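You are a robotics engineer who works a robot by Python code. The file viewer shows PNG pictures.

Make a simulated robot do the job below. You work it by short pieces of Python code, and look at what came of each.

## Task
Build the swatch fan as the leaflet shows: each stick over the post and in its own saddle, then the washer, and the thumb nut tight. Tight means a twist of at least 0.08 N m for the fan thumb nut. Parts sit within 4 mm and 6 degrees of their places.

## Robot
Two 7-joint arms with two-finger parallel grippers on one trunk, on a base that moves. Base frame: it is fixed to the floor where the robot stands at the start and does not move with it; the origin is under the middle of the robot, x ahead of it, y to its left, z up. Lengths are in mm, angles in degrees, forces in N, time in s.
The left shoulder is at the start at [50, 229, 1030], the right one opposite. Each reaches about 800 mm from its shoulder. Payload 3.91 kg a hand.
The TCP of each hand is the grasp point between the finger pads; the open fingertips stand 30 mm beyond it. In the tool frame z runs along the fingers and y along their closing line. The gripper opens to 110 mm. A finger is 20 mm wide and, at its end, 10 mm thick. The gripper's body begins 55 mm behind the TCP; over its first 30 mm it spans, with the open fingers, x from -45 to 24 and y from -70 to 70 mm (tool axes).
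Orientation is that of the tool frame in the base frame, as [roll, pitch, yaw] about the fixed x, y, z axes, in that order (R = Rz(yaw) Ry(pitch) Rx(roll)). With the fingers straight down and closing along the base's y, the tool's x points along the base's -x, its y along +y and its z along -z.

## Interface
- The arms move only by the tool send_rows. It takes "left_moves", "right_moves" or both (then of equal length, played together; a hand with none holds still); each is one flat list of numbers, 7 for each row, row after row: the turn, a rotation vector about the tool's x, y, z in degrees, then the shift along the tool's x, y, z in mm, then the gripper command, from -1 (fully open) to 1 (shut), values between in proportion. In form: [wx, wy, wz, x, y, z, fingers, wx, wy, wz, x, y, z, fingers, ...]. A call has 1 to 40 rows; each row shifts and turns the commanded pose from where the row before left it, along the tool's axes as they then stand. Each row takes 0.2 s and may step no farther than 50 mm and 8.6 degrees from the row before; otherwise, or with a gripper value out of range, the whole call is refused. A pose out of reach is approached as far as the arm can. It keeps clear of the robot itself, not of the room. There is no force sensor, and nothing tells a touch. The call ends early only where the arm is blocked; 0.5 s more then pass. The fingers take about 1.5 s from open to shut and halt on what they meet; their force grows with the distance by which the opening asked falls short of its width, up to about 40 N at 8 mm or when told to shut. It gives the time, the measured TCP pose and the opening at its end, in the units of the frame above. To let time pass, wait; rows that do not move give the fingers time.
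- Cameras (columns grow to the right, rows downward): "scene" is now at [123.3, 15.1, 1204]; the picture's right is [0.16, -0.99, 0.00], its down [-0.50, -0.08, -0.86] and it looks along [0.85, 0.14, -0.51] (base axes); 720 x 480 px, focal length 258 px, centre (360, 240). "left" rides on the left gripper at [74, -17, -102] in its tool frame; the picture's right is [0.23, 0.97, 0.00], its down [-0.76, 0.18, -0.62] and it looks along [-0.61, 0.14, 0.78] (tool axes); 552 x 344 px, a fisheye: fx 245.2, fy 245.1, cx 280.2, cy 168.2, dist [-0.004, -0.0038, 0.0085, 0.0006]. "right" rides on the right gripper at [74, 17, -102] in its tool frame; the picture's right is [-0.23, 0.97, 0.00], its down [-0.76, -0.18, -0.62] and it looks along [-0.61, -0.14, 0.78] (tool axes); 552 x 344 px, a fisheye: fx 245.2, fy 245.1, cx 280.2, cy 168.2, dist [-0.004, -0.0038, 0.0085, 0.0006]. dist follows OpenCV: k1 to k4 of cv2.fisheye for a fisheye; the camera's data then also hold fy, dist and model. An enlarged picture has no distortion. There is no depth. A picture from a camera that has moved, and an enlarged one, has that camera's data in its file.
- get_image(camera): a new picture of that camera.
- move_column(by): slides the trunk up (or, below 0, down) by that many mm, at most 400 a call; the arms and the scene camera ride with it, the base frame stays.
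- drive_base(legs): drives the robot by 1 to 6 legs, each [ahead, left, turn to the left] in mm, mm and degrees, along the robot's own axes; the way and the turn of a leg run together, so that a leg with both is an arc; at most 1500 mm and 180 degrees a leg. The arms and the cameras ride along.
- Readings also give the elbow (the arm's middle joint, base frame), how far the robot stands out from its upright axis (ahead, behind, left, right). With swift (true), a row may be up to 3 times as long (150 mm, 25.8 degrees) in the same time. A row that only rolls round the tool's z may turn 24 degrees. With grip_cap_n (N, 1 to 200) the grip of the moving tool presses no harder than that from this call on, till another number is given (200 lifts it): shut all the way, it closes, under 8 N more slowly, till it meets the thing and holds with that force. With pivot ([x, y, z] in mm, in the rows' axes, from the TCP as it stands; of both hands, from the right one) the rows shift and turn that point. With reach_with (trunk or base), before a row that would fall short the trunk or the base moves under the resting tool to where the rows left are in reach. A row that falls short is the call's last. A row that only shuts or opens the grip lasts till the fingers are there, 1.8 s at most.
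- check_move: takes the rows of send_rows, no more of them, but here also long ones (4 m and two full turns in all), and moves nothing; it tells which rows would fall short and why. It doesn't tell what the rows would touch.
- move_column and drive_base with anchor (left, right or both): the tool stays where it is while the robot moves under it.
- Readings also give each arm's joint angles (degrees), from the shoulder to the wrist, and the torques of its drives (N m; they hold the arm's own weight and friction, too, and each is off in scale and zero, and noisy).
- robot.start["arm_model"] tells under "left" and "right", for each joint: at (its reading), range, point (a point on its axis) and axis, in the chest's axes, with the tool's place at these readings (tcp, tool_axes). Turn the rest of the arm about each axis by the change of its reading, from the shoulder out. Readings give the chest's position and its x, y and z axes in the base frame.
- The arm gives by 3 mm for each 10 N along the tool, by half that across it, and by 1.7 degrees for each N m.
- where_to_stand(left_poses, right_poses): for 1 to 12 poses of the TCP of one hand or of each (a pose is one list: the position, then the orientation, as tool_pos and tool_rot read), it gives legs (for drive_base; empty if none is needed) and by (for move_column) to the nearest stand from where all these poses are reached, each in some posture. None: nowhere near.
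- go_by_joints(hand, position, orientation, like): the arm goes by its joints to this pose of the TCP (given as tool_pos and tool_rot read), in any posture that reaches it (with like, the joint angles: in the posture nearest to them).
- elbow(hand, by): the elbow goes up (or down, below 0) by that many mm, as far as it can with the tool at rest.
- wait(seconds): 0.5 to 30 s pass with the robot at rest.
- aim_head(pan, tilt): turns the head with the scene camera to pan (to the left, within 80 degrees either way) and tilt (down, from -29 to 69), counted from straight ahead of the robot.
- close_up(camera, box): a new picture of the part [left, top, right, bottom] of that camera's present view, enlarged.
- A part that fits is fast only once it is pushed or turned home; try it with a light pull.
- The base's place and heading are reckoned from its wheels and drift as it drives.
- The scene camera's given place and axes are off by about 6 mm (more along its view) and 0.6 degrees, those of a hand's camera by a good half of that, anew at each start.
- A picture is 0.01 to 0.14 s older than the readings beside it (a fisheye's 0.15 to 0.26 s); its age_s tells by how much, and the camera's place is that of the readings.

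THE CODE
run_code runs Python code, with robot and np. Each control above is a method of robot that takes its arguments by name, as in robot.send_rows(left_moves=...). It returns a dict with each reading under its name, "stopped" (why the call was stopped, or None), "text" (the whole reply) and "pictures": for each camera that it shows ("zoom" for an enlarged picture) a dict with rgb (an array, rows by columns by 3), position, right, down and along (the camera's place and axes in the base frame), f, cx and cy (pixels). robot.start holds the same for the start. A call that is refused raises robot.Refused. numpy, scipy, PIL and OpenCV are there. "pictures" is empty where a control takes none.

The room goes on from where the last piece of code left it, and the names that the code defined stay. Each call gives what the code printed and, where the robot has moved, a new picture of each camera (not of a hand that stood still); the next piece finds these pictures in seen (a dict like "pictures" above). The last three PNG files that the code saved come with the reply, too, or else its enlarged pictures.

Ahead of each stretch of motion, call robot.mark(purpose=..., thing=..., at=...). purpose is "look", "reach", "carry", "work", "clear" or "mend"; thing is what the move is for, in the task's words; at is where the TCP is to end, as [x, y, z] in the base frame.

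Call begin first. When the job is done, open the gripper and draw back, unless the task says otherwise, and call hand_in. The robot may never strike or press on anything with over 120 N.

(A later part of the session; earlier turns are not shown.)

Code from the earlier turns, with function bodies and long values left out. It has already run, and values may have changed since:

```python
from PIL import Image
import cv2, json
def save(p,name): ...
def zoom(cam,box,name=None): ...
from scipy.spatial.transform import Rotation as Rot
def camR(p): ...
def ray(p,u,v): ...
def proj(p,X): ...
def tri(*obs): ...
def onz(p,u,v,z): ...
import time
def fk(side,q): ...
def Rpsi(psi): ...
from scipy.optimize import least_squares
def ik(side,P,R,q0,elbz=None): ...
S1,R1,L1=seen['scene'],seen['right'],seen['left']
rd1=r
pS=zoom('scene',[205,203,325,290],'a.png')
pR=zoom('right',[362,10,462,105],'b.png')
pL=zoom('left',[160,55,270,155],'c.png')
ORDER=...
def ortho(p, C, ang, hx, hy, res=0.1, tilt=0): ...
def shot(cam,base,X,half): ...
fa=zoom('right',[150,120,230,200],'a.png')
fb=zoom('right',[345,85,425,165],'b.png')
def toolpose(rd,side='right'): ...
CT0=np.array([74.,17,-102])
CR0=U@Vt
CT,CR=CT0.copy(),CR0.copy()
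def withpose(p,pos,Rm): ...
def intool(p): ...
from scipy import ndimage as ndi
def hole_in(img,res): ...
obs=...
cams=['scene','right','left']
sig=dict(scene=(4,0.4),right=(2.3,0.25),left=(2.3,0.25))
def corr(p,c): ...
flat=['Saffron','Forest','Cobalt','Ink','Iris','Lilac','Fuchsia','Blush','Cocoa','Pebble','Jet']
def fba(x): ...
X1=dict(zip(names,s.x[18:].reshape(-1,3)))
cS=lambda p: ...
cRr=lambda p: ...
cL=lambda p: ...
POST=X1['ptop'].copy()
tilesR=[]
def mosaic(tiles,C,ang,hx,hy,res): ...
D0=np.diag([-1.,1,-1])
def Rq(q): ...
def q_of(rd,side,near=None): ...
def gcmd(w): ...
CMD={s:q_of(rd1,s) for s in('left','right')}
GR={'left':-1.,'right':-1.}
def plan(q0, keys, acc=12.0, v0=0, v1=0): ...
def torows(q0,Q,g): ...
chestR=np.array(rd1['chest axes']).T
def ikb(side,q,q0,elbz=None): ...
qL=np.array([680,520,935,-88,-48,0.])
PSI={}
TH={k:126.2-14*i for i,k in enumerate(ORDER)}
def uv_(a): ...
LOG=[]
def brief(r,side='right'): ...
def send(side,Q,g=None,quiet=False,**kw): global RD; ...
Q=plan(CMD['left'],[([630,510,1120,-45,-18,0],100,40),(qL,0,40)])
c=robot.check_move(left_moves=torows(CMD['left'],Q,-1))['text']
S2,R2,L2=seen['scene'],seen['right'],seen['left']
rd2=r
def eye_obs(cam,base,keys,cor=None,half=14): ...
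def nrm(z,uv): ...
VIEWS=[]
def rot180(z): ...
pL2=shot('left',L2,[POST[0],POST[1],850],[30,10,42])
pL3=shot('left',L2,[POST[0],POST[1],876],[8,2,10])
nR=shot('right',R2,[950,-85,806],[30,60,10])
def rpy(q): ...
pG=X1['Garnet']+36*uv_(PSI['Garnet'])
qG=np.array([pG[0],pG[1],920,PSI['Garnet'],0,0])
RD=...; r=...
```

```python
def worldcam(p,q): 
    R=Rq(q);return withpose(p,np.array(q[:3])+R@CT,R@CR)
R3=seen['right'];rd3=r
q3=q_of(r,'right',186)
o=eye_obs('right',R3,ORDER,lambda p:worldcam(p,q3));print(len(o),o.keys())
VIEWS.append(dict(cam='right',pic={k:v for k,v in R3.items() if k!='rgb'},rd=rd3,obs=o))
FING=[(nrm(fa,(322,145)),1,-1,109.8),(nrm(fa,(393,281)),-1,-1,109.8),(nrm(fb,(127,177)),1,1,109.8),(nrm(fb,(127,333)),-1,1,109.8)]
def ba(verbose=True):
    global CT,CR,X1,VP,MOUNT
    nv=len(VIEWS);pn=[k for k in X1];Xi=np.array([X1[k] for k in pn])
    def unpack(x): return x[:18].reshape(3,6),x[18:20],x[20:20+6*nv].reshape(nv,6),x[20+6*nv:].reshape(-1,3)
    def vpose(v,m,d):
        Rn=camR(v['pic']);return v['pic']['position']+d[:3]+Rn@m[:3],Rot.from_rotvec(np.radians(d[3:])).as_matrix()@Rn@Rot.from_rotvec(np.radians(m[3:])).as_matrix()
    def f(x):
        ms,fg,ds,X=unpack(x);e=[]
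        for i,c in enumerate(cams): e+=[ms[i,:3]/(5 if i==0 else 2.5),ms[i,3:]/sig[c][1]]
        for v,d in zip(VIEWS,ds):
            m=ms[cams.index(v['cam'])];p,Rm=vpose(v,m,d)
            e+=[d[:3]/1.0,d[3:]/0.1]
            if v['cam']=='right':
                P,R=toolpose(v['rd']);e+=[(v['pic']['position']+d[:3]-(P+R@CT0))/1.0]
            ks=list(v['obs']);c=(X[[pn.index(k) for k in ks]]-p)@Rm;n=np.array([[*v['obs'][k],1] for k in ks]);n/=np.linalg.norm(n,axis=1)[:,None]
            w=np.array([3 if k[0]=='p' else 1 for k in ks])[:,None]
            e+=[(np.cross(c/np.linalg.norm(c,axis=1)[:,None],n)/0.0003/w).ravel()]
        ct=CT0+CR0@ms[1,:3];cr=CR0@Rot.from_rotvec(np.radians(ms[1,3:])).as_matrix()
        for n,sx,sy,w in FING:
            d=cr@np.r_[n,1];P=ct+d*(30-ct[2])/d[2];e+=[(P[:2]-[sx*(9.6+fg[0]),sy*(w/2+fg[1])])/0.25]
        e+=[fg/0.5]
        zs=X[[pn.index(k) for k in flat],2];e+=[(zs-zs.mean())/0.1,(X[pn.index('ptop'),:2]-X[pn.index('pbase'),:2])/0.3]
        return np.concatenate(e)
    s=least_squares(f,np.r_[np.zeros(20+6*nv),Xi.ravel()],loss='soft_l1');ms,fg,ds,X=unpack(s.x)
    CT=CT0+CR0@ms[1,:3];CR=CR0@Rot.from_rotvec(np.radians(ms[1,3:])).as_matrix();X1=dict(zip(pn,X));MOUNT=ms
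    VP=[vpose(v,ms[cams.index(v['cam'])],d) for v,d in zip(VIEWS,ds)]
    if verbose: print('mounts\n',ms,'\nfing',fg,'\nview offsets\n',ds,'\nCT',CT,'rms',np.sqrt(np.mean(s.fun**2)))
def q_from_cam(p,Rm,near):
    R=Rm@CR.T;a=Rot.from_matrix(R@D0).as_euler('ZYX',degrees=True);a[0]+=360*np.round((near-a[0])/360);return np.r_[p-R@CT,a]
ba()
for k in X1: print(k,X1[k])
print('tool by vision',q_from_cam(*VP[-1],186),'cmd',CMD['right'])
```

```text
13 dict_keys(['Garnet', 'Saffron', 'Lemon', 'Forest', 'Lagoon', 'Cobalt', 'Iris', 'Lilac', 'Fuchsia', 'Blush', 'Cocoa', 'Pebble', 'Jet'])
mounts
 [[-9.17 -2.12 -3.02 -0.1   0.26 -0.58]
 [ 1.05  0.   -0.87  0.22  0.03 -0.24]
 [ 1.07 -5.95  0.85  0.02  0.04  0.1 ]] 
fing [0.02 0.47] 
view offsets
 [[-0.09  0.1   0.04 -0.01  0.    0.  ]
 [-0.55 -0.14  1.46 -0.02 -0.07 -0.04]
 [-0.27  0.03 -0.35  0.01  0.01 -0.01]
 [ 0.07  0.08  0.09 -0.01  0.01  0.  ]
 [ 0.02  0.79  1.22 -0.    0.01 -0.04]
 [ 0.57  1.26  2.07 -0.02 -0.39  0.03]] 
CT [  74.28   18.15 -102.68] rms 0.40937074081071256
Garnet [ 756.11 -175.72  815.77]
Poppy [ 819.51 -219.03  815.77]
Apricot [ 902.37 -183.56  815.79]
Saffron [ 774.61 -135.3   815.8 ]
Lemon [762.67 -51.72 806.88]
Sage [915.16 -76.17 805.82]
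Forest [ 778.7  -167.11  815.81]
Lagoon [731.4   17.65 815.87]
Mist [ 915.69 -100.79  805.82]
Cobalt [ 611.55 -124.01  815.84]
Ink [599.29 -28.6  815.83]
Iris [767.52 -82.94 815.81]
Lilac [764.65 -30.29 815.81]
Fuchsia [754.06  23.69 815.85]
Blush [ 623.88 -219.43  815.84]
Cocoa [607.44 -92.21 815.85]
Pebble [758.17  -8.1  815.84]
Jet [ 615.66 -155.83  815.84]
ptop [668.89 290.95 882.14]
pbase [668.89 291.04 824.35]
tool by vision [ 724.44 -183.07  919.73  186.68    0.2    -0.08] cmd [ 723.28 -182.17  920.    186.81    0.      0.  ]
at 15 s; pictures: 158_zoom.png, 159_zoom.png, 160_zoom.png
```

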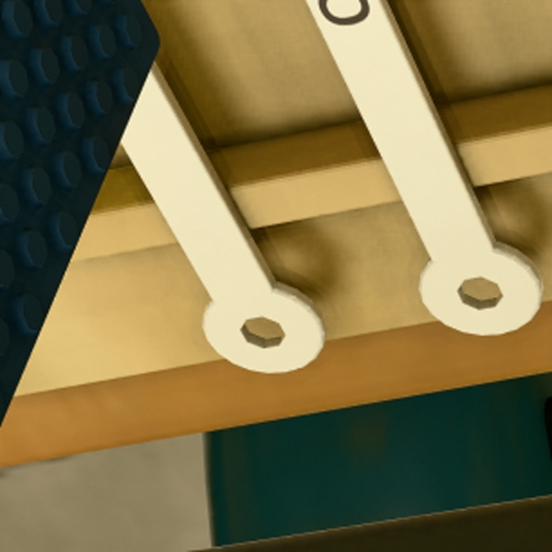

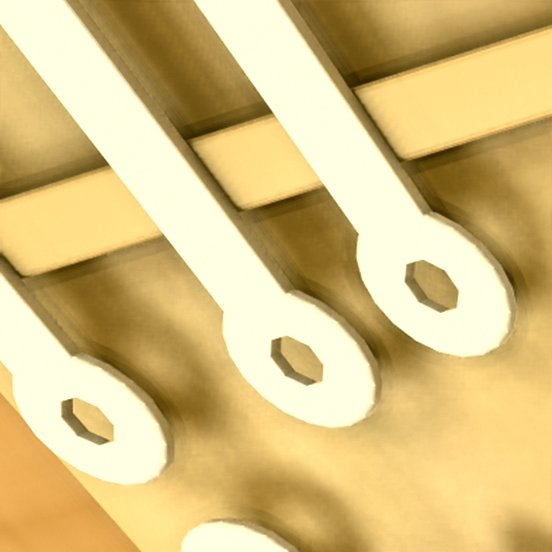

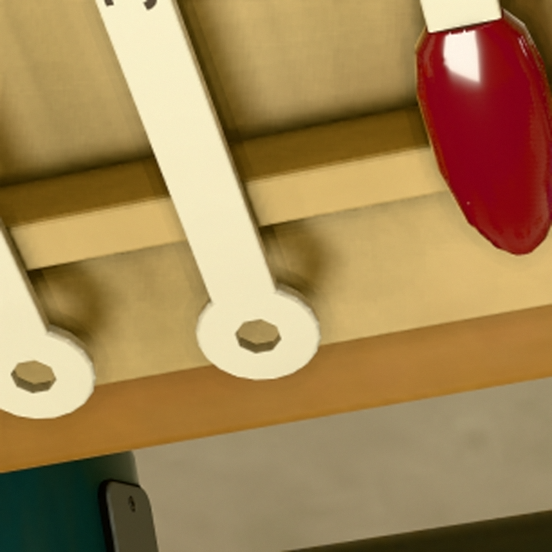

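```python
B3=withpose(R3,*VP[-1]);w3=lambda z:withpose(z,*VP[-1])
POST=X1['ptop'].copy()
z=w3(shot('right',B3,X1['Garnet']+15*uv_(186.8),[30,15,3]));print(z['f'])
z2_=w3(shot('right',B3,X1['Garnet']+90*uv_(186.8),[45,15,3]))
im,G=mosaic([z,z2_],X1['Garnet']+58*uv_(186.8),186.8,75,14,0.08);Image.fromarray(im).save('a.png')
im2,G=ortho(z,X1['Garnet'],186.8,12,12,0.03);Image.fromarray(im2).save('b.png')
def edge_pts(z,P,N,half=1.2,step=0.05,ch=2,sign=1,sm=0.12):
    # P: 3D points, N: 3D outward normals; finds the offset of the strongest bright-to-dark step
    t=np.arange(-half,half+1e-9,step);G=P[:,None]+t[None,:,None]*N[:,None]
    uv=proj(z,G.reshape(-1,3));img=np.asarray(z['rgb']).astype(float)
    I=img[...,ch] if isinstance(ch,int) else img@np.array(ch)
    v=ndi.map_coordinates(I,[uv[:,1],uv[:,0]],order=1,cval=np.nan).reshape(len(P),-1)
    g=-sign*ndi.gaussian_filter1d(v,sm/step,axis=1,order=1)/step
    if sign==0: g=np.abs(ndi.gaussian_filter1d(v,sm/step,axis=1,order=1)/step)
    ok=~np.isnan(g).any(1);g=np.nan_to_num(g);i=np.clip(g.argmax(1),1,len(t)-2);k=np.arange(len(P))
    a,b,c=g[k,i-1],g[k,i],g[k,i+1];off=t[i]+step*np.clip(0.5*(a-c)/np.minimum(a-2*b+c,-1e-9),-1,1)
    return off,np.where(ok,b,0)
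E=X1['Garnet'];ux,uy=uv_(186.8),uv_(276.8)
an=np.radians(np.arange(0,360,7.5));N=np.cos(an)[:,None]*ux+np.sin(an)[:,None]*uy
o1,s1=edge_pts(z,E+8.5*N,N);print('outer',(8.5+o1).round(2))
o2,s2=edge_pts(z,E+2.9*N,-N);print('hole',(2.9-o2).round(2))
xs=np.arange(10,45,5.)
for sg in(1,-1):
    o,s_=edge_pts(z,E+xs[:,None]*ux+sg*5*uy,np.tile(sg*uy,(len(xs),1)));print(sg,5+o)
ys=np.arange(-4,4.1,1.);o,s_=edge_pts(z2_,E+94.5*ux+ys[:,None]*uy,np.tile(ux,(len(ys),1)),half=2);print('junction',94.5+o)
```

```text
1613.2
outer [8.45 9.48 8.27 9.05 9.36 8.39 8.29 8.34 8.31 8.3  8.41 8.34 8.45 8.53 8.53 8.65 8.63 8.71 8.7  8.42 8.38 8.33 8.75 8.38 8.75 8.64 8.69 8.59 8.55
 8.59 8.45 8.48 8.41 8.38 8.45 8.37 8.48 8.32 8.37 8.33 8.32 8.38 8.27 8.35 8.84 8.04 8.46 8.42]
hole [2.91 2.94 3.   3.09 2.9  2.78 2.75 2.81 2.87 2.95 2.95 2.85 2.83 2.85 2.9  3.04 2.96 2.88 2.85 2.88 2.94 3.06 3.01 2.94 2.89 2.93 3.   3.11 3.06
 2.96 2.93 2.96 3.05 3.1  2.95 2.92 2.92 2.95 3.05 3.17 3.05 2.98 2.95 2.98 3.05 3.13 3.04 2.94]
1 [4.7  4.74 4.78 4.81 4.83 4.77 4.91]
-1 [4.38 4.33 4.28 4.23 4.17 4.14 4.1 ]
junction [93.98 94.34 94.33 94.3  94.29 94.26 94.25 94.23 94.22]
at 15 s; pictures: a.png, b.png
```

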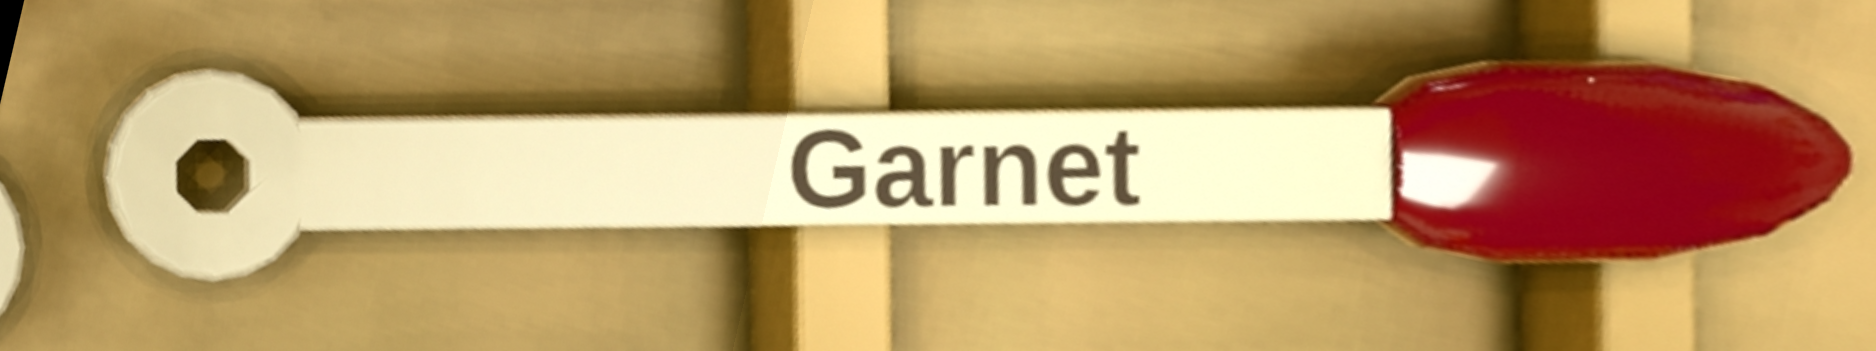

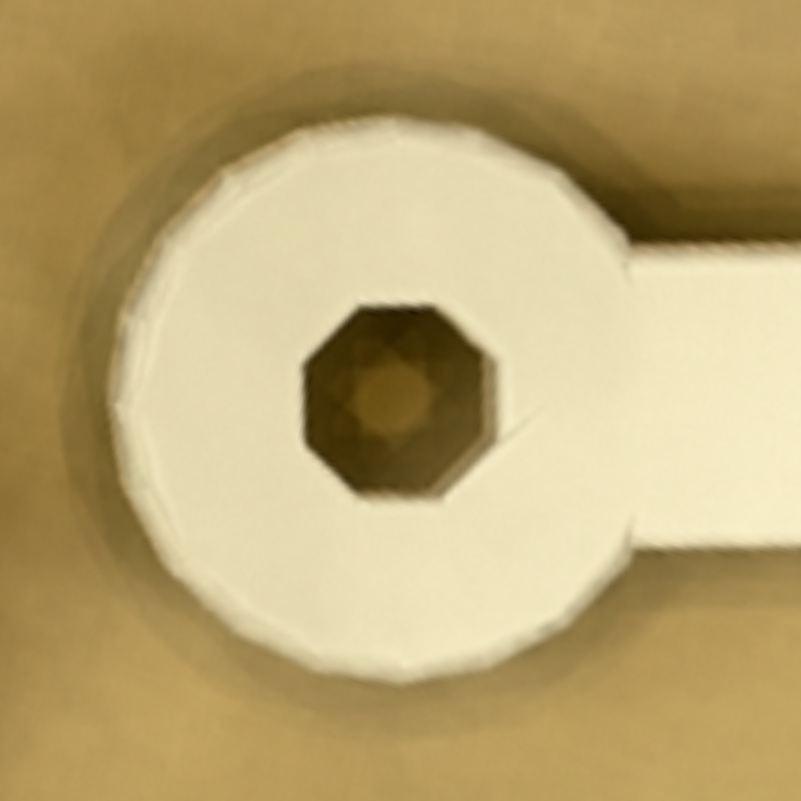

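```python
sm=[]
for k in range(8):
    a=np.radians(45*k);c,s_=np.cos(a),np.sin(a)
    for t in(-0.6,0,0.6): sm.append((2.88*c-t*s_,2.88*s_+t*c,-c,-s_,0))
for x in np.arange(10,92.1,3):
    for sg in(1,-1): sm.append((x,4.5*sg,0,sg,1))
for y in np.arange(-3,3.1,0.75): sm.append((94.3,y,1,0,2))
SM=np.array(sm,float)
def sframe(s): # s: x,y,z of the eye's top centre, heading, slope (rise toward the nail)
    R=Rot.from_euler('ZY',[s[3],-s[4]],degrees=True).as_matrix();return np.array(s[:3]),R
def find_edges(tiles,pose,s,half,sel=None):
    # returns model rows, camera-frame rays and strengths
    O,R=sframe(s);Mo=SM if sel is None else SM[sel(SM)]
    P=O+Mo[:,:2]@R[:,:2].T;N=Mo[:,2:4]@R[:,:2].T
    best=np.zeros(len(P));bf=np.zeros(len(P));X=P.copy()
    for t in tiles:
        z=withpose(t,*pose);uv=proj(z,P);H,W=t['rgb'].shape[:2];front=((P-pose[0])@pose[1])[:,2]>20
        m=front&(uv[:,0]>8)&(uv[:,0]<W-8)&(uv[:,1]>8)&(uv[:,1]<H-8)&(t['f']>bf)
        if not m.any(): continue
        o,g=edge_pts(z,P[m],N[m],half=half,ch=(.25,.3,.45),sm=0.15)
        Xi=P[m]+o[:,None]*N[m];ui=proj(z,Xi-0.7*N[m]);ins=ndi.map_coordinates(np.asarray(t['rgb'])[...,2].astype(float),[ui[:,1],ui[:,0]],order=1)
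        g=np.where((ins>120)&(np.abs(o)<half-0.11),g,0)
        idx=np.where(m)[0];ok=g>0;X[idx[ok]]=Xi[ok];best[idx[ok]]=g[ok];bf[idx[ok]]=t['f']
    ok=best>30
    return Mo[ok],(X[ok]-pose[0])@pose[1],best[ok]
def edge_res(Mo,rays,pose,s):
    O,R=sframe(s);d=rays@pose[1].T@R;o=(pose[0]-O)@R;xy=o[:2]-d[:,:2]*(o[2]/d[:,2])[:,None]
    return ((xy-Mo[:,:2])*Mo[:,2:4]).sum(1)
def fit_stick(tiles,pose,s,free=(0,1,3),halves=(2.0,0.8,0.6),sel=None):
    s=np.array(s,float);free=list(free)
    for h in halves:
        Mo,rays,g=find_edges(tiles,pose,s,h,sel)
        def f(x):
            t=s.copy();t[free]+=x;return np.r_[edge_res(Mo,rays,pose,t)/0.06,x/2.]
        x=least_squares(f,np.zeros(len(free)),loss='cauchy' if h<1.5 else 'soft_l1').x;s[free]+=x
    e=edge_res(Mo,rays,pose,s);inl=np.abs(e)<0.2
    return s,[int((inl&(Mo[:,4]==j)).sum()) for j in range(3)],round(float(np.sqrt(np.mean(e[inl]**2))),3) if inl.any() else 9
ST={k:np.r_[X1[k],PSI[k],7.6 if k=='Lemon' else 0] for k in ORDER}
def tiles_right():
    return [zoom('right',b) for b in([70,0,230,130],[200,0,340,110],[200,90,340,215],[310,0,440,190],[90,100,220,215])]
T3=tiles_right()
for k in ORDER:
    s1,n1,e1=fit_stick(tilesR,VP[1],ST[k],free=(0,1,3,4) if k=='Lemon' else (0,1,3))
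    s3,n3,e3=fit_stick(T3,VP[-1],s1,free=(0,1,3,4) if k=='Lemon' else (0,1,3))
    print(k,s1,n1,e1,'|',s3,n3,e3)
    ST[k]=s3 if (n3[0]>15 and n3[1]>25) else s1
Image.fromarray(np.asarray(T3[1]['rgb'])[::4,::4]).save('a.png')
```

```text
Garnet [ 756.11 -175.72  815.77  187.31    0.  ] [24, 56, 7] 0.079 | [ 756.23 -175.66  815.77  187.36    0.  ] [23, 56, 9] 0.044
Poppy [ 819.54 -218.96  815.77  187.31    0.  ] [24, 54, 5] 0.085 | [ 819.67 -218.81  815.77  187.29    0.  ] [15, 56, 9] 0.056
Apricot [ 902.37 -183.45  815.79  184.21    0.  ] [24, 53, 0] 0.074 | [ 902.72 -182.71  815.79  184.73    0.  ] [0, 4, 9] 0.041
Saffron [ 774.58 -135.28  815.8     7.46    0.  ] [24, 54, 2] 0.088 | [ 774.69 -135.27  815.8     7.29    0.  ] [24, 50, 0] 0.076
Lemon [762.65 -51.68 806.88 187.04   8.44] [24, 54, 9] 0.069 | [762.8  -51.75 806.88 185.92   4.95] [22, 54, 2] 0.063
Sage [915.07 -76.23 805.82  97.49   0.  ] [24, 48, 1] 0.092 | [915.07 -76.23 805.82  97.49   0.  ] [0, 0, 0] 9
Forest [ 778.67 -167.09  815.81    7.49    0.  ] [24, 55, 7] 0.092 | [ 778.83 -167.11  815.81    7.34    0.  ] [24, 40, 0] 0.053
Lagoon [731.42  17.74 815.87 186.62   0.  ] [24, 56, 3] 0.052 | [731.55  17.55 815.87 186.7    0.  ] [20, 56, 8] 0.066
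Mist [ 915.59 -100.79  805.82  -82.64    0.  ] [24, 9, 2] 0.079 | [ 915.59 -100.79  805.82  -82.64    0.  ] [0, 0, 0] 9
Cobalt [ 611.56 -124.01  815.84    7.45    0.  ] [24, 56, 9] 0.055 | [ 611.75 -123.99  815.84    7.27    0.  ] [24, 56, 0] 0.084
Ink [599.28 -28.55 815.83   7.39   0.  ] [24, 56, 9] 0.058 | [599.01 -28.78 815.83   7.34   0.  ] [0, 32, 9] 0.056
Iris [767.5  -82.93 815.81   6.91   0.  ] [24, 53, 3] 0.098 | [767.53 -82.97 815.81   6.74   0.  ] [22, 56, 9] 0.08
Lilac [764.62 -30.26 815.81   7.31   0.  ] [24, 52, 0] 0.09 | [764.57 -30.43 815.81   7.21   0.  ] [17, 56, 9] 0.072
Fuchsia [754.03  23.72 815.85   7.35   0.  ] [24, 55, 0] 0.065 | [754.23  23.56 815.85   7.31   0.  ] [20, 50, 0] 0.07
Blush [ 623.82 -219.53  815.84    7.48    0.  ] [24, 56, 4] 0.076 | [ 624.11 -219.25  815.84    7.36    0.  ] [24, 56, 0] 0.061
Cocoa [607.44 -92.17 815.85   7.45   0.  ] [24, 54, 9] 0.084 | [607.63 -92.27 815.85   7.31   0.  ] [24, 29, 0] 0.076
Pebble [758.16  -8.07 815.84   7.41   0.  ] [24, 54, 0] 0.071 | [758.16  -8.26 815.84   7.32   0.  ] [21, 56, 9] 0.081
Jet [ 615.68 -155.87  815.84    7.48    0.  ] [24, 56, 9] 0.054 | [ 615.86 -155.76  815.84    7.27    0.  ] [24, 54, 0] 0.088
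at 15 s; pictures: a.png
```

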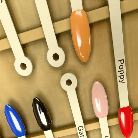

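```python
ST['Lemon']=np.array([762.65,-51.68,806.88,187.1,8.44])
LEFT=list(ORDER)   # sticks still on the tray
def campose(q): R=Rq(q);return np.array(q[:3])+R@CT,R@CR
def locate(tiles,q0,keys,halves=(2.6,1.2,0.6),sa=0.5):
    q=np.array(q0,float)
    for h in halves:
        pose=campose(q);dat=[(k,*find_edges(tiles,pose,ST[k],h)) for k in keys];dat=[d for d in dat if len(d[1])>5]
        def f(x):
            p=campose(q+x);return np.concatenate([edge_res(d[1],d[2],p,ST[d[0]])/0.08 for d in dat]+[(q+x-q0)/np.array([3,3,3,sa,sa,sa])*3])
        s=least_squares(f,np.zeros(6),loss='cauchy' if h<2 else 'soft_l1');q=q+s.x
    e=s.fun[:-6]*0.08;inl=np.abs(e)<0.2
    return q,(len(dat),int(inl.sum()),len(e),round(float(np.sqrt(np.mean(e[inl]**2))),3))
def grasp_pose(s,g,depth):
    # depth: how far the fingertips reach below the stick's top face
    O,R=sframe(s);P=O+R@np.array([g,0,30-depth]);return np.array([*P,s[3],-s[4],0])
qv,info=locate(T3,CMD['right'],LEFT);print('now',qv,info)
OFF=CMD['right']-qv;print('off',OFF)
qd=grasp_pose(ST['Garnet'],36,-12)
Q=plan(CMD['right'],[(qd+OFF,0,12)],acc=6);print(len(Q))
r=send('right',Q,gcmd(13.5),grip_cap_n=15)
def fresh(cam='right'):
    return robot.get_image(camera=cam)['pictures'][cam]
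R4=fresh();T4=tiles_right();qv,info=locate(T4,qd,LEFT);print('want',qd,'\nseen',qv,info)
f4=zoom('right',[240,80,340,180],'a.png')
```

```text
now [ 724.4  -183.08  919.8   186.67    0.21   -0.07] (16, 1030, 1168, 0.078)
off [-1.12  0.9   0.2   0.13 -0.21  0.07]
8
t 17.1 stop None | read [ 720.1 -178.5  858.1  187.4   -0.1    0. ] cmd [ 719.4  -179.37  857.97  187.49   -0.21    0.07] w 80.1 | j [15.3, 81.8, -26.5, 117.8, 77.8, -84.2, -139.7] elbow [505.4, -387.0, 1083.3] chest [277.0, 103.0, 1129.8]
want [ 720.53 -180.27  857.77  187.36   -0.      0.  ] 
seen [ 720.65 -181.13  857.24  187.5    -0.24    0.24] (15, 653, 784, 0.093)
at 21 s; pictures: scene, right, a.png
```

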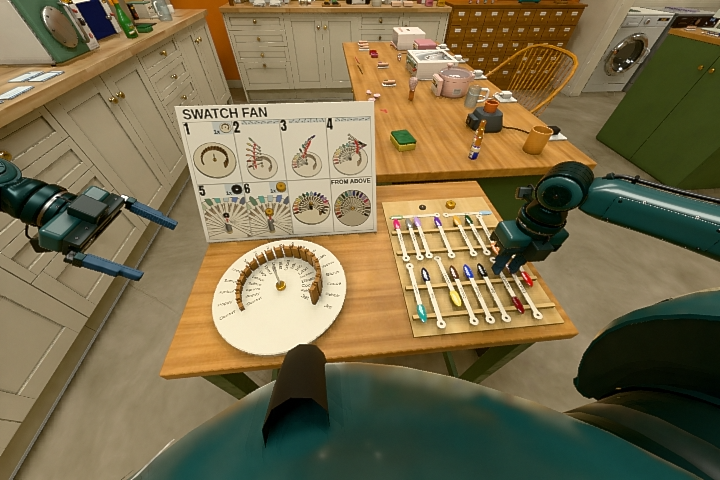

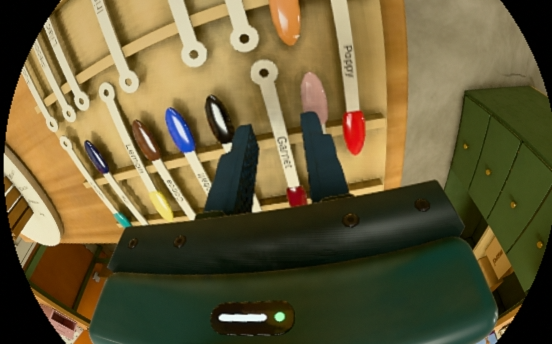

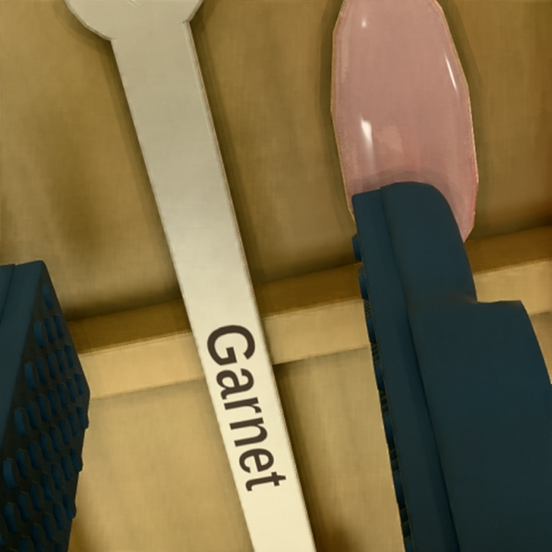

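```python
OFF=CMD['right']-qv;print(OFF)
qd=grasp_pose(ST['Garnet'],36,-7)
Q=plan(CMD['right'],[(qd+OFF,0,2)],acc=2);print(len(Q))
r=send('right',Q,gcmd(13.5),grip_cap_n=200)
time.sleep(0.5)
R4=fresh();T4=tiles_right();qv,info=locate(T4,qd,LEFT);print('want',qd,'\nseen',qv,info)
f4=zoom('right',[240,80,340,180],'a.png')
```

```text
[-1.24  1.76  0.72 -0.01  0.03 -0.17]
4
t 22.1 stop None | read [ 721.3 -179.1  854.7  187.5   -0.1   -0.2] cmd [ 719.28 -178.51  853.49  187.35    0.03   -0.17] w 13.8 | j [15.1, 81.4, -26.7, 117.6, 77.5, -83.7, -139.8] elbow [506.2, -384.0, 1082.5] chest [277.1, 103.0, 1129.8]
want [ 720.53 -180.27  852.77  187.36   -0.      0.  ] 
seen [ 720.13 -179.99  855.43  187.54   -0.25    0.25] (16, 595, 746, 0.088)
at 22 s; pictures: scene, right, a.png
```

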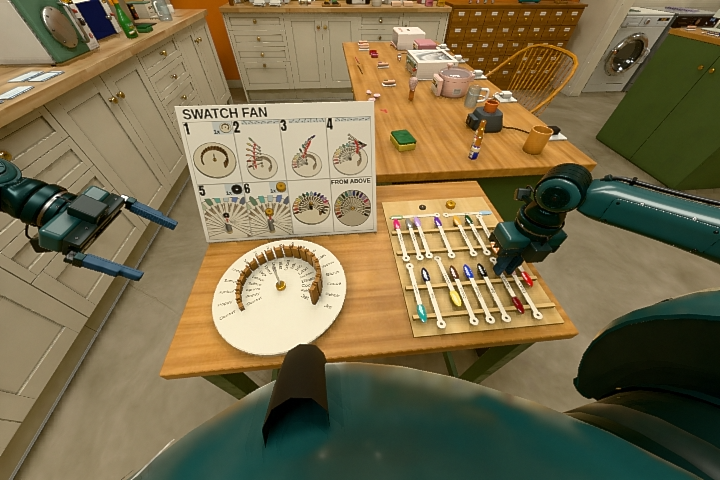

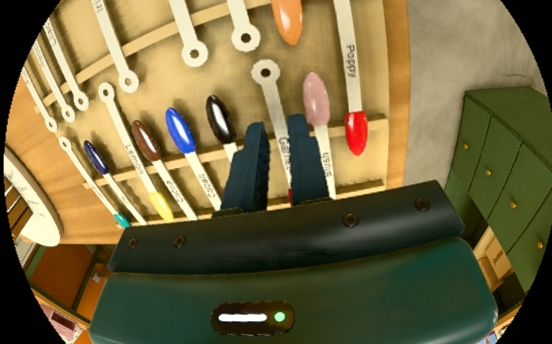

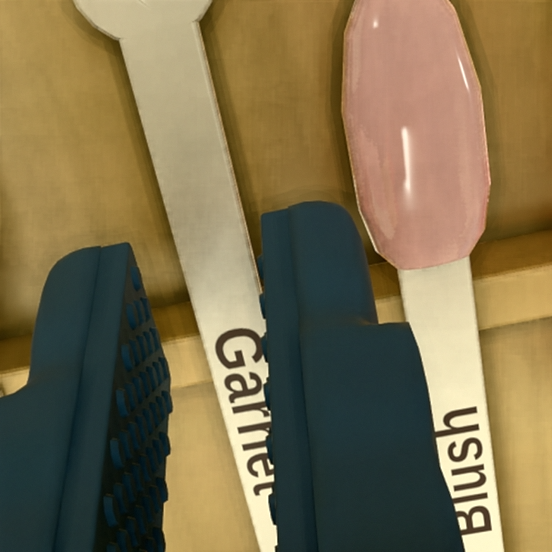

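```python
g=robot.get_image(camera='right');print(g['text'],g.keys());p=g['pictures']['right'];print(p['position'],p['age_s'],R4['position'],seen['right']['position'])
T4=tiles_right();qv,info=locate(T4,qd,LEFT);print('seen',qv,info)
def q_pic(p,near): 
    R=camR(p)@CR0.T;a=Rot.from_matrix(R@D0).as_euler('ZYX',degrees=True);a[0]+=360*np.round((near-a[0])/360);return np.r_[p['position']-R@CT0,a]
print('pic pose',q_pic(p,187),q_pic(R3,187))
def q_fk(j,ch,near,side='right'):
    p,R,_=fk(side,j);R=chestR@R;a=Rot.from_matrix(R@D0).as_euler('ZYX',degrees=True);a[0]+=360*np.round((near-a[0])/360);return np.r_[chestR@p+ch,a]
print(q_fk(rd3['right_joint angles'],rd3['chest position'],187))
for l in LOG[1:]: print(l[1],l[2],q_fk(l[3],l[4],187))
r=robot.wait(seconds=0.5);brief(r)
T4=tiles_right();qv,info=locate(T4,qd,LEFT);print('seen',qv,info)
f4=zoom('right',[240,80,340,180]);Image.fromarray(np.asarray(f4['rgb'])[::4,::4]).save('a.png')
```

```text
taken dict_keys(['stopped', 'text', 'taken', 'pictures'])
[ 797.3 -188.1  955.3] 0.193 [ 797.3 -188.1  955.3] [ 797.3 -188.1  955.3]
seen [ 720.13 -179.98  855.45  187.54   -0.25    0.26] (16, 601, 746, 0.089)
pic pose [ 721.62 -180.47  853.4   187.53   -0.01   -0.27] [ 723.17 -184.26  918.19  186.65   -0.19   -0.15]
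[ 724.12 -182.3   920.59  186.68   -0.07   -0.12]
[ 719.4  -179.37  857.97  187.49   -0.21    0.07] [ 720.1 -178.5  858.1  187.4   -0.1    0. ] [ 720.23 -179.77  858.06  187.49   -0.11    0.1 ]
[ 719.28 -178.51  853.49  187.35    0.03   -0.17] [ 721.3 -179.1  854.7  187.5   -0.1   -0.2] [ 720.67 -178.15  854.68  187.56   -0.01   -0.26]
t 22.6 stop None | read [ 721.6 -178.9  853.3  187.5    0.    -0.2] cmd [ 719.28 -178.51  853.49  187.35    0.03   -0.17] w 13.8 | j [14.9, 81.4, -26.8, 117.5, 77.5, -83.5, -139.9] elbow [506.2, -384.0, 1082.5] chest [277.0, 103.0, 1129.8]
seen [ 720.99 -179.85  853.02  187.53   -0.19   -0.22] (16, 590, 733, 0.086)
at 23 s; pictures: scene, a.png
```

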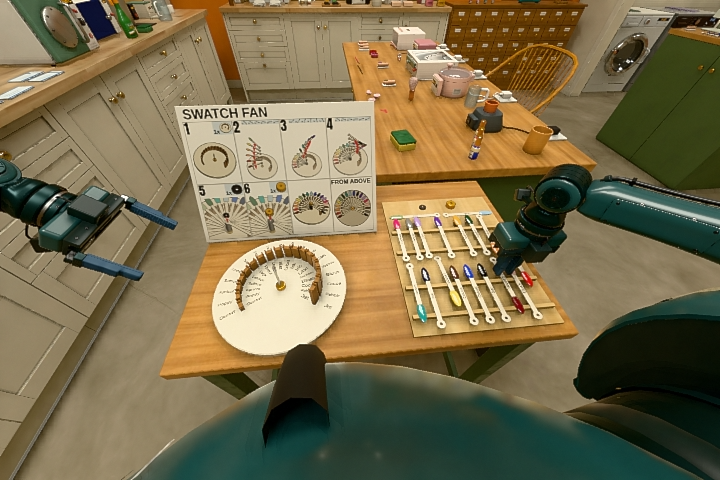

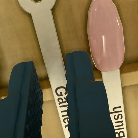

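```python
r=robot.wait(seconds=0.5);brief(r)
T4=tiles_right();qv,info=locate(T4,qd,LEFT);print('seen',qv,info)
f4=zoom('right',[240,100,320,180])
im,G=ortho(intool(f4),[0,0,30],0,16,20,0.05)
# (seen along +z of the tool, so mirrored) mark the nominal pad corners
for x in(-10,10):
    for y in(-6.9,6.9,-16.9,16.9): cv2.drawMarker(im,(int((x+16)/0.05),int((20-y)/0.05)),(255,0,0),cv2.MARKER_CROSS,14,1)
Image.fromarray(im).save('a.png')
```

```text
t 23.2 stop None | read [ 721.5 -178.8  853.3  187.5   -0.1   -0.2] cmd [ 719.28 -178.51  853.49  187.35    0.03   -0.17] w 13.8 | j [14.9, 81.4, -26.8, 117.5, 77.5, -83.4, -139.8] elbow [506.2, -384.0, 1082.5] chest [277.0, 103.0, 1129.8]
seen [ 720.89 -179.75  852.82  187.55   -0.19   -0.23] (16, 587, 735, 0.086)
at 23 s; pictures: scene, a.png
```

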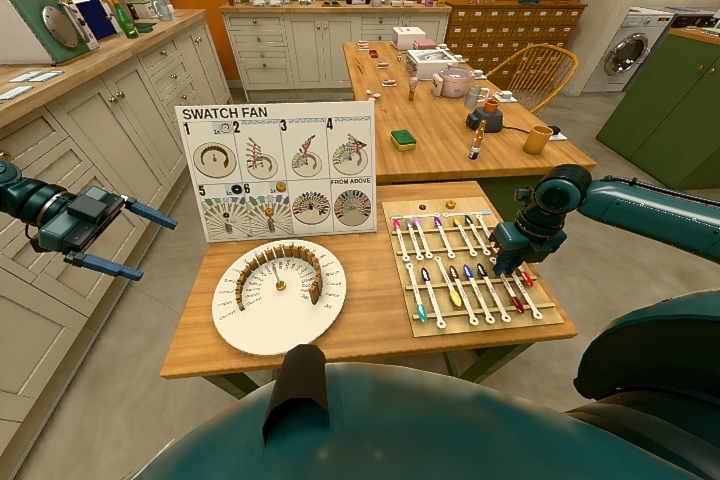

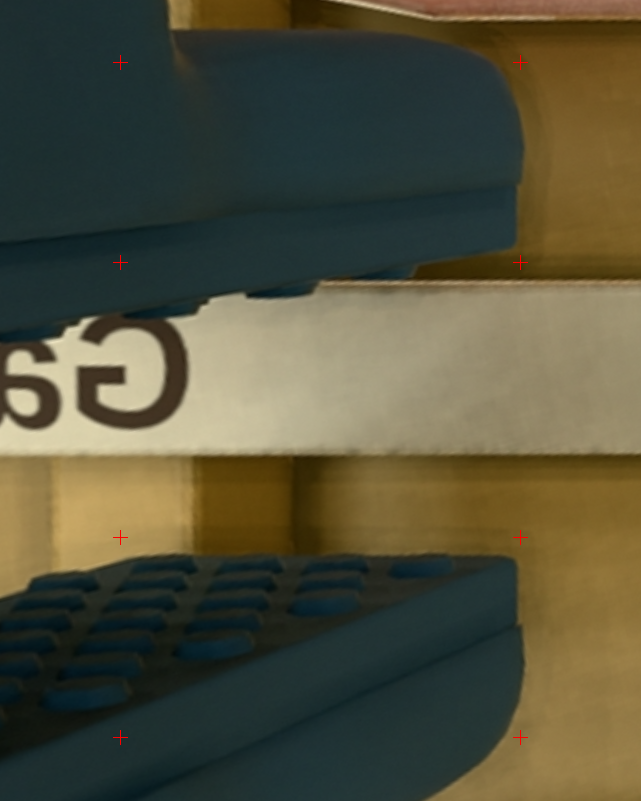

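```python
zf=intool(f4)
for (c,rw),sx,sy in(((516,247),1,1),((516,558),1,-1),((128,560),-1,-1)):
    FING.append((nrm(f4,proj(zf,G[rw,c])[0]),sx,sy,13.7))
def ff(x):
    e=[]
    for n,sx,sy,w in FING:
        d=CR@np.r_[n,1];P=x[:3]+d*(30-x[2])/d[2];e+=list(P[:2]-[sx*x[3],sy*(w/2+x[4])])
    return e
s=least_squares(ff,np.r_[CT,9.7,0.8]);print(CT,s.x,s.fun);CT=s.x[:3].copy()
qv,info=locate(T4,qd,LEFT);print('seen',qv,info)
OFF=CMD['right']-qv;print(OFF)
def hold(Q,n=3): return np.vstack([Q]+[Q[-1:]]*n)
qd=grasp_pose(ST['Garnet'],36,4.5);qd[:3]+=0.4*uv_(97)
Q=hold(plan(CMD['right'],[(qd+OFF,0,4)],acc=3),4);print(len(Q))
r=send('right',Q)
R4=fresh();T4=tiles_right();qv,info=locate(T4,qd,LEFT);print('want',qd,'\nseen',qv,info)
f4=zoom('right',[235,60,345,170],'a.png')
```

```text
[  74.28   18.15 -102.68] [  74.94   18.4  -104.      9.73    1.05] [-0.13  0.13  0.41 -0.02 -0.03  0.06 -0.35  0.04  0.08 -0.1   0.08 -0.   -0.06 -0.1 ]
seen [ 720.21 -179.58  851.5   187.55   -0.19   -0.23] (16, 589, 736, 0.087)
[-0.93  1.07  1.99 -0.2   0.22  0.06]
8
t 24.8 stop None | read [ 720.  -178.6  844.1  187.2    0.1   -0.1] cmd [ 719.55 -178.8   843.26  187.16    0.22    0.06] w 13.8 | j [13.9, 81.1, -27.5, 117.3, 75.9, -82.0, -139.3] elbow [503.4, -388.2, 1081.3] chest [277.0, 103.0, 1129.8]
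want [ 720.48 -179.88  841.27  187.36   -0.      0.  ] 
seen [ 719.2  -180.26  841.35  187.22    0.09    0.1 ] (15, 512, 635, 0.086)
at 25 s; pictures: scene, right, a.png
```

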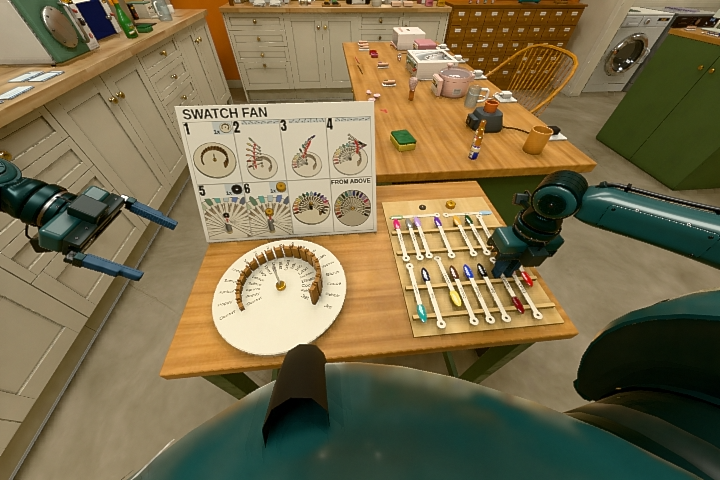

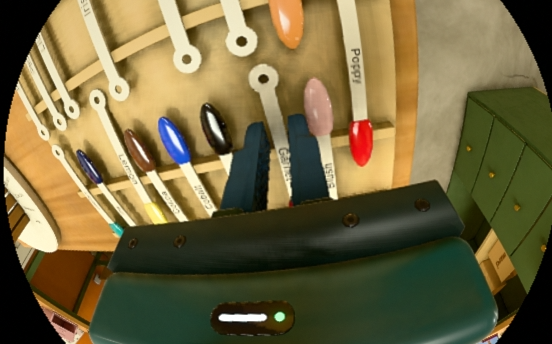

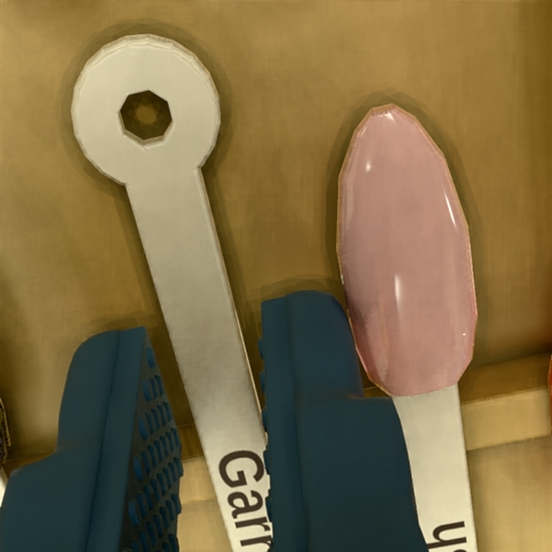

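```python
r=send('right',hold(CMD['right'][None],2),gcmd(4.5))
def eye_tile(Pt):
    uv=proj(intool(R1),Pt)[0];return zoom('right',[uv[0]-40,max(0,uv[1]-35),uv[0]+40,uv[1]+45])
def to_tool(s,q):
    O,R=sframe(s);Rt=Rq(q);return Rt.T@(O-q[:3]),Rt.T@R
LEFT.remove('Garnet')
R4=fresh();T4=tiles_right();qv,info=locate(T4,qv,LEFT);print('seen',qv,info)
et=eye_tile(to_tool(ST['Garnet'],qv)[0])
sg,n,e=fit_stick(T4+[et],campose(qv),ST['Garnet']);print(sg,n,e,ST['Garnet'])
HP,HR=to_tool(sg,qv);print(HP,HR)
save(et,'a.png')
```

```text
t 25.8 stop None | read [ 720.  -178.6  844.2  187.2    0.1   -0.1] cmd [ 719.55 -178.8   843.26  187.16    0.22    0.06] w 7.9 | j [13.9, 81.1, -27.5, 117.3, 75.9, -82.0, -139.3] elbow [503.4, -388.2, 1081.3] chest [277.0, 103.0, 1129.8]
seen [ 719.21 -180.25  841.38  187.22    0.11    0.1 ] (14, 496, 609, 0.086)
[ 755.98 -175.49  815.77  187.43    0.  ] [23, 14, 0] 0.084 [ 756.23 -175.66  815.77  187.36    0.  ]
[37.03 -0.14 25.68] [[-1.  0.  0.]
 [ 0.  1.  0.]
 [-0.  0. -1.]]
at 26 s; pictures: scene, right, a.png
```

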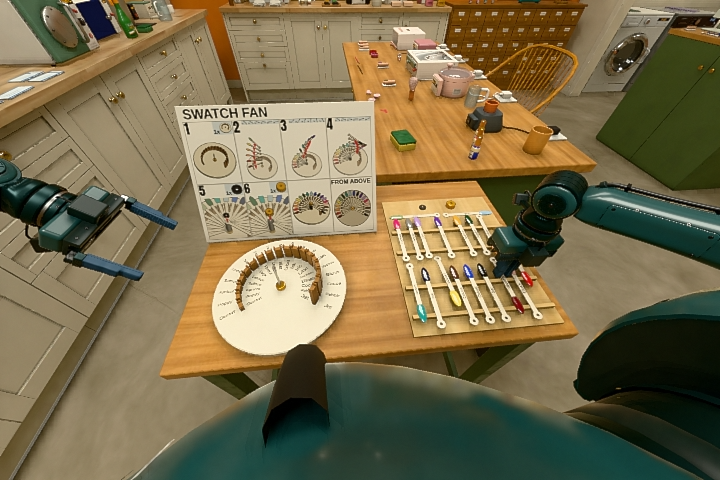

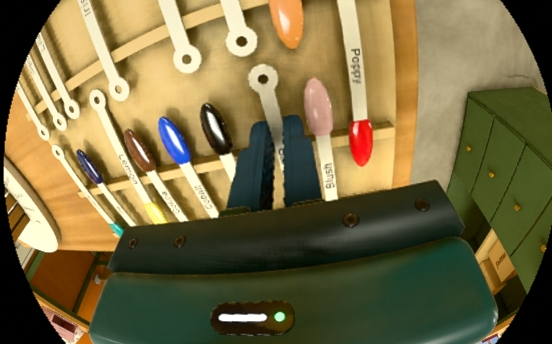

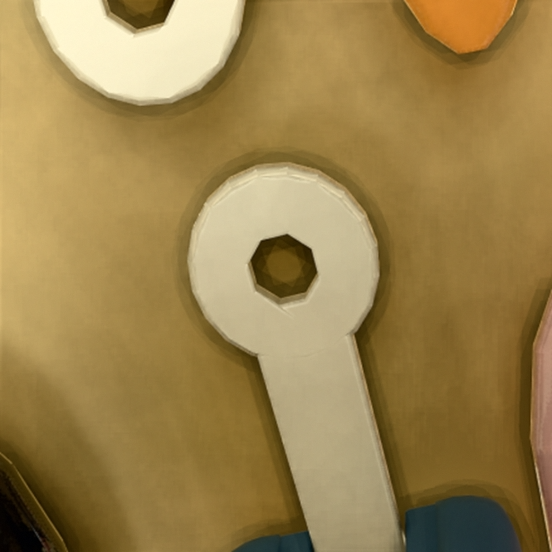

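```python
def tool_for(eye,psi,slope=0):
    O,R=sframe([*eye,psi,slope]);Rt=R@HR.T;a=Rot.from_matrix(Rt@D0).as_euler('ZYX',degrees=True);a[0]+=360*np.round((psi-a[0])/360)
    return np.r_[O-Rt@HP,a]
OFFT=CMD['right']-qv
OFFP=np.array([0,0,1.9,0,0,0.])
k='Garnet';psi=TH[k]
qd=tool_for(POST+14*uv_(psi+90)+[0,0,14.4],psi);print(qd)
c=CMD['right'];up=c+[0,0,70,0,0,0];via=qd+OFFP+[0,-60,22,6,0,0]
Q=hold(plan(c,[(up,45,25),(via,50,40),(qd+OFFP,0,25)],acc=8),4);print(len(Q));print(Q[::3])
rows=torows(c,Q,GR['right']);ck=robot.check_move(right_moves=rows)['text'];print(ck)
assert ck.startswith('every')
robot.mark(purpose='carry',thing='Garnet stick',at=[float(x) for x in tool_for([POST[0],POST[1],830],psi)[:3]])
r=send('right',Q)
R5=fresh();L5=fresh('left');S5=fresh('scene')
e5=zoom('right',[195,15,335,155],'a.png')
l5=shot('left',L5,[POST[0],POST[1],880],[50,10,35]);Image.fromarray(rot180(l5)).save('b.png')
s5=shot('scene',cS(S5),[POST[0],POST[1],870],[30,40,35]);save(s5,'c.png')
```

```text
[635.73 312.62 922.16 125.98   0.11   0.1 ]
28
[[ 719.55 -178.8   847.17  187.16    0.22    0.06]
 [ 717.68 -169.2   898.48  185.93    0.22    0.06]
 [ 707.11 -114.78  918.13  178.97    0.2     0.06]
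 [ 689.79  -25.62  924.9   167.57    0.18    0.07]
 [ 670.54   73.44  932.44  154.9     0.15    0.08]
 [ 651.4   171.95  939.93  142.3     0.13    0.09]
 [ 638.85  240.86  943.25  133.61    0.11    0.09]
 [ 635.73  299.26  928.96  127.32    0.11    0.1 ]
 [ 635.73  312.62  924.06  125.98    0.11    0.1 ]
 [ 635.73  312.62  924.06  125.98    0.11    0.1 ]]
every row is in reach
t 31.5 stop None | read [634.1 313.8 925.4 126.   -0.2   0. ] cmd [635.73 312.62 924.06 125.98   0.11   0.1 ] w 7.9 | j [79.5, -2.7, -81.1, 83.4, 78.5, -97.8, -25.2] elbow [673.5, 16.0, 1077.3] chest [277.0, 103.0, 1130.3]
at 32 s; pictures: scene, right, a.png, b.png, c.png
```

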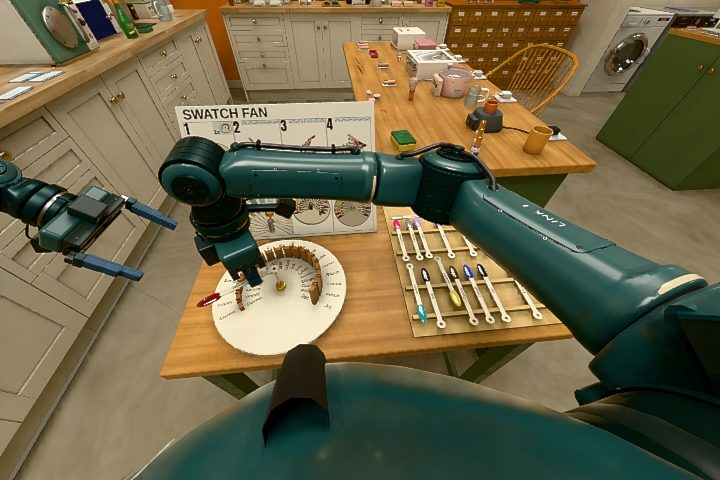

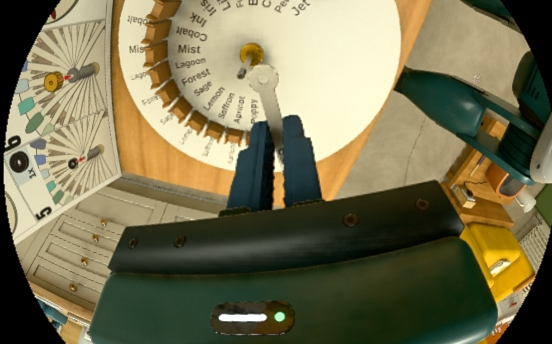

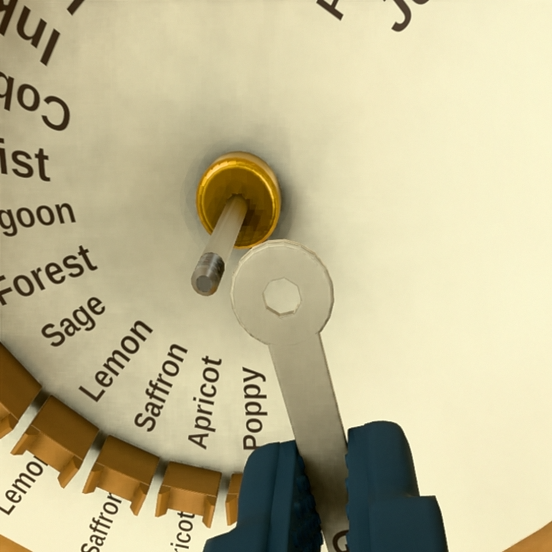

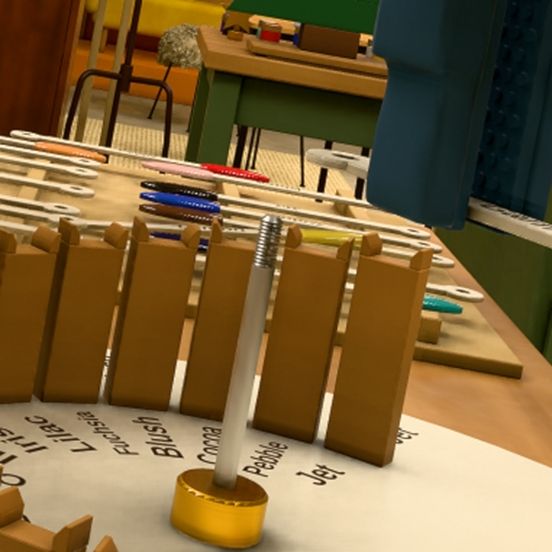

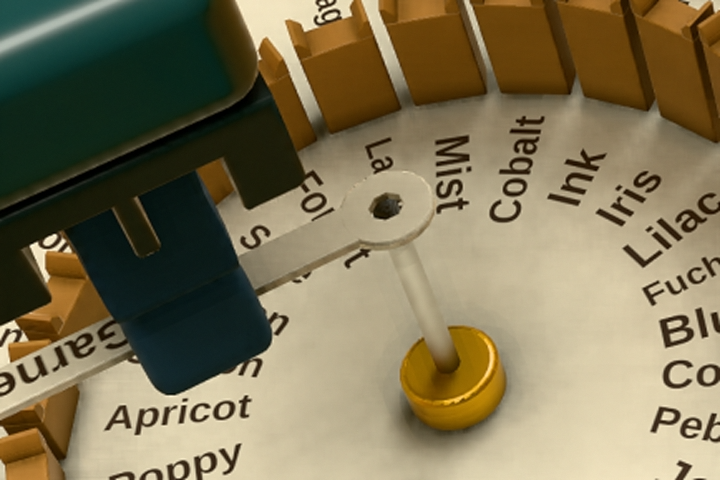

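```python
def tiles_plate():
    return [zoom('right',b) for b in([110,0,230,110],[200,0,330,120],[130,70,260,190],[300,0,430,120],[280,70,410,190])]
T5=tiles_plate();e5b=zoom('right',[215,35,295,115])
RES=0.15;HX=140
def mosaic_w(tiles,pose,C,hx,res):
    xs=np.arange(-hx,hx+1e-6,res);G=np.stack([C[0]+xs[None,:]+0*xs[:,None],C[1]-xs[:,None]+0*xs[None,:],np.full((len(xs),len(xs)),C[2])],-1)
    c=(G-pose[0])@pose[1];zc=np.where(c[...,2]>10,c[...,2],np.nan);nx,ny=c[...,0]/zc,c[...,1]/zc
    acc=np.zeros(G.shape,np.uint8);best=np.zeros(G.shape[:2])
    for t in tiles:
        u=np.nan_to_num(t['f']*nx+t['cx'],nan=-9).astype(np.float32);v=np.nan_to_num(t['f']*ny+t['cy'],nan=-9).astype(np.float32);H,W=t['rgb'].shape[:2]
        w=np.clip(np.minimum(np.minimum(u,W-1-u),np.minimum(v,H-1-v)),0,None)*t['f']
        m=w>best
        if m.any():
            im=cv2.remap(np.asarray(t['rgb']).astype(np.uint8),u,v,cv2.INTER_LINEAR);acc[m]=im[m];best=np.maximum(best,w)
    return acc,best>0
def ink(im,valid):
    f=im.astype(np.float32);g=f[...,:2].mean(-1);bg=cv2.GaussianBlur(cv2.dilate(g,np.ones((21,21),np.uint8)),(0,0),5)
    k=np.clip(1-g/np.maximum(bg,1),0,1);bad=(~valid)|((f[...,0]-f[...,2])>0.66*f[...,0])|(f[...,2]>f[...,0])|(bg<100)
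    bad=cv2.morphologyEx(bad.astype(np.uint8),cv2.MORPH_OPEN,np.ones((5,5),np.uint8))>0
    return cv2.GaussianBlur(k,(0,0),1.2),bad
ZP=814.2;PC=np.array([POST[0],POST[1],ZP])
q5=CMD['right']-OFFP
PV=[([pS],VP[0]),([pR],VP[1]),([pL],VP[2]),(T5,campose(q5))]
orth=[mosaic_w(t,p,PC,HX,RES) for t,p in PV]
Image.fromarray(np.vstack([np.hstack([o[0] for o in orth[:2]]),np.hstack([o[0] for o in orth[2:]])])).resize((1200,1200)).save('a.png')
save(e5b,'b.png');print(e5b['f'])
```

```text
1374.6
at 32 s; pictures: a.png, b.png
```

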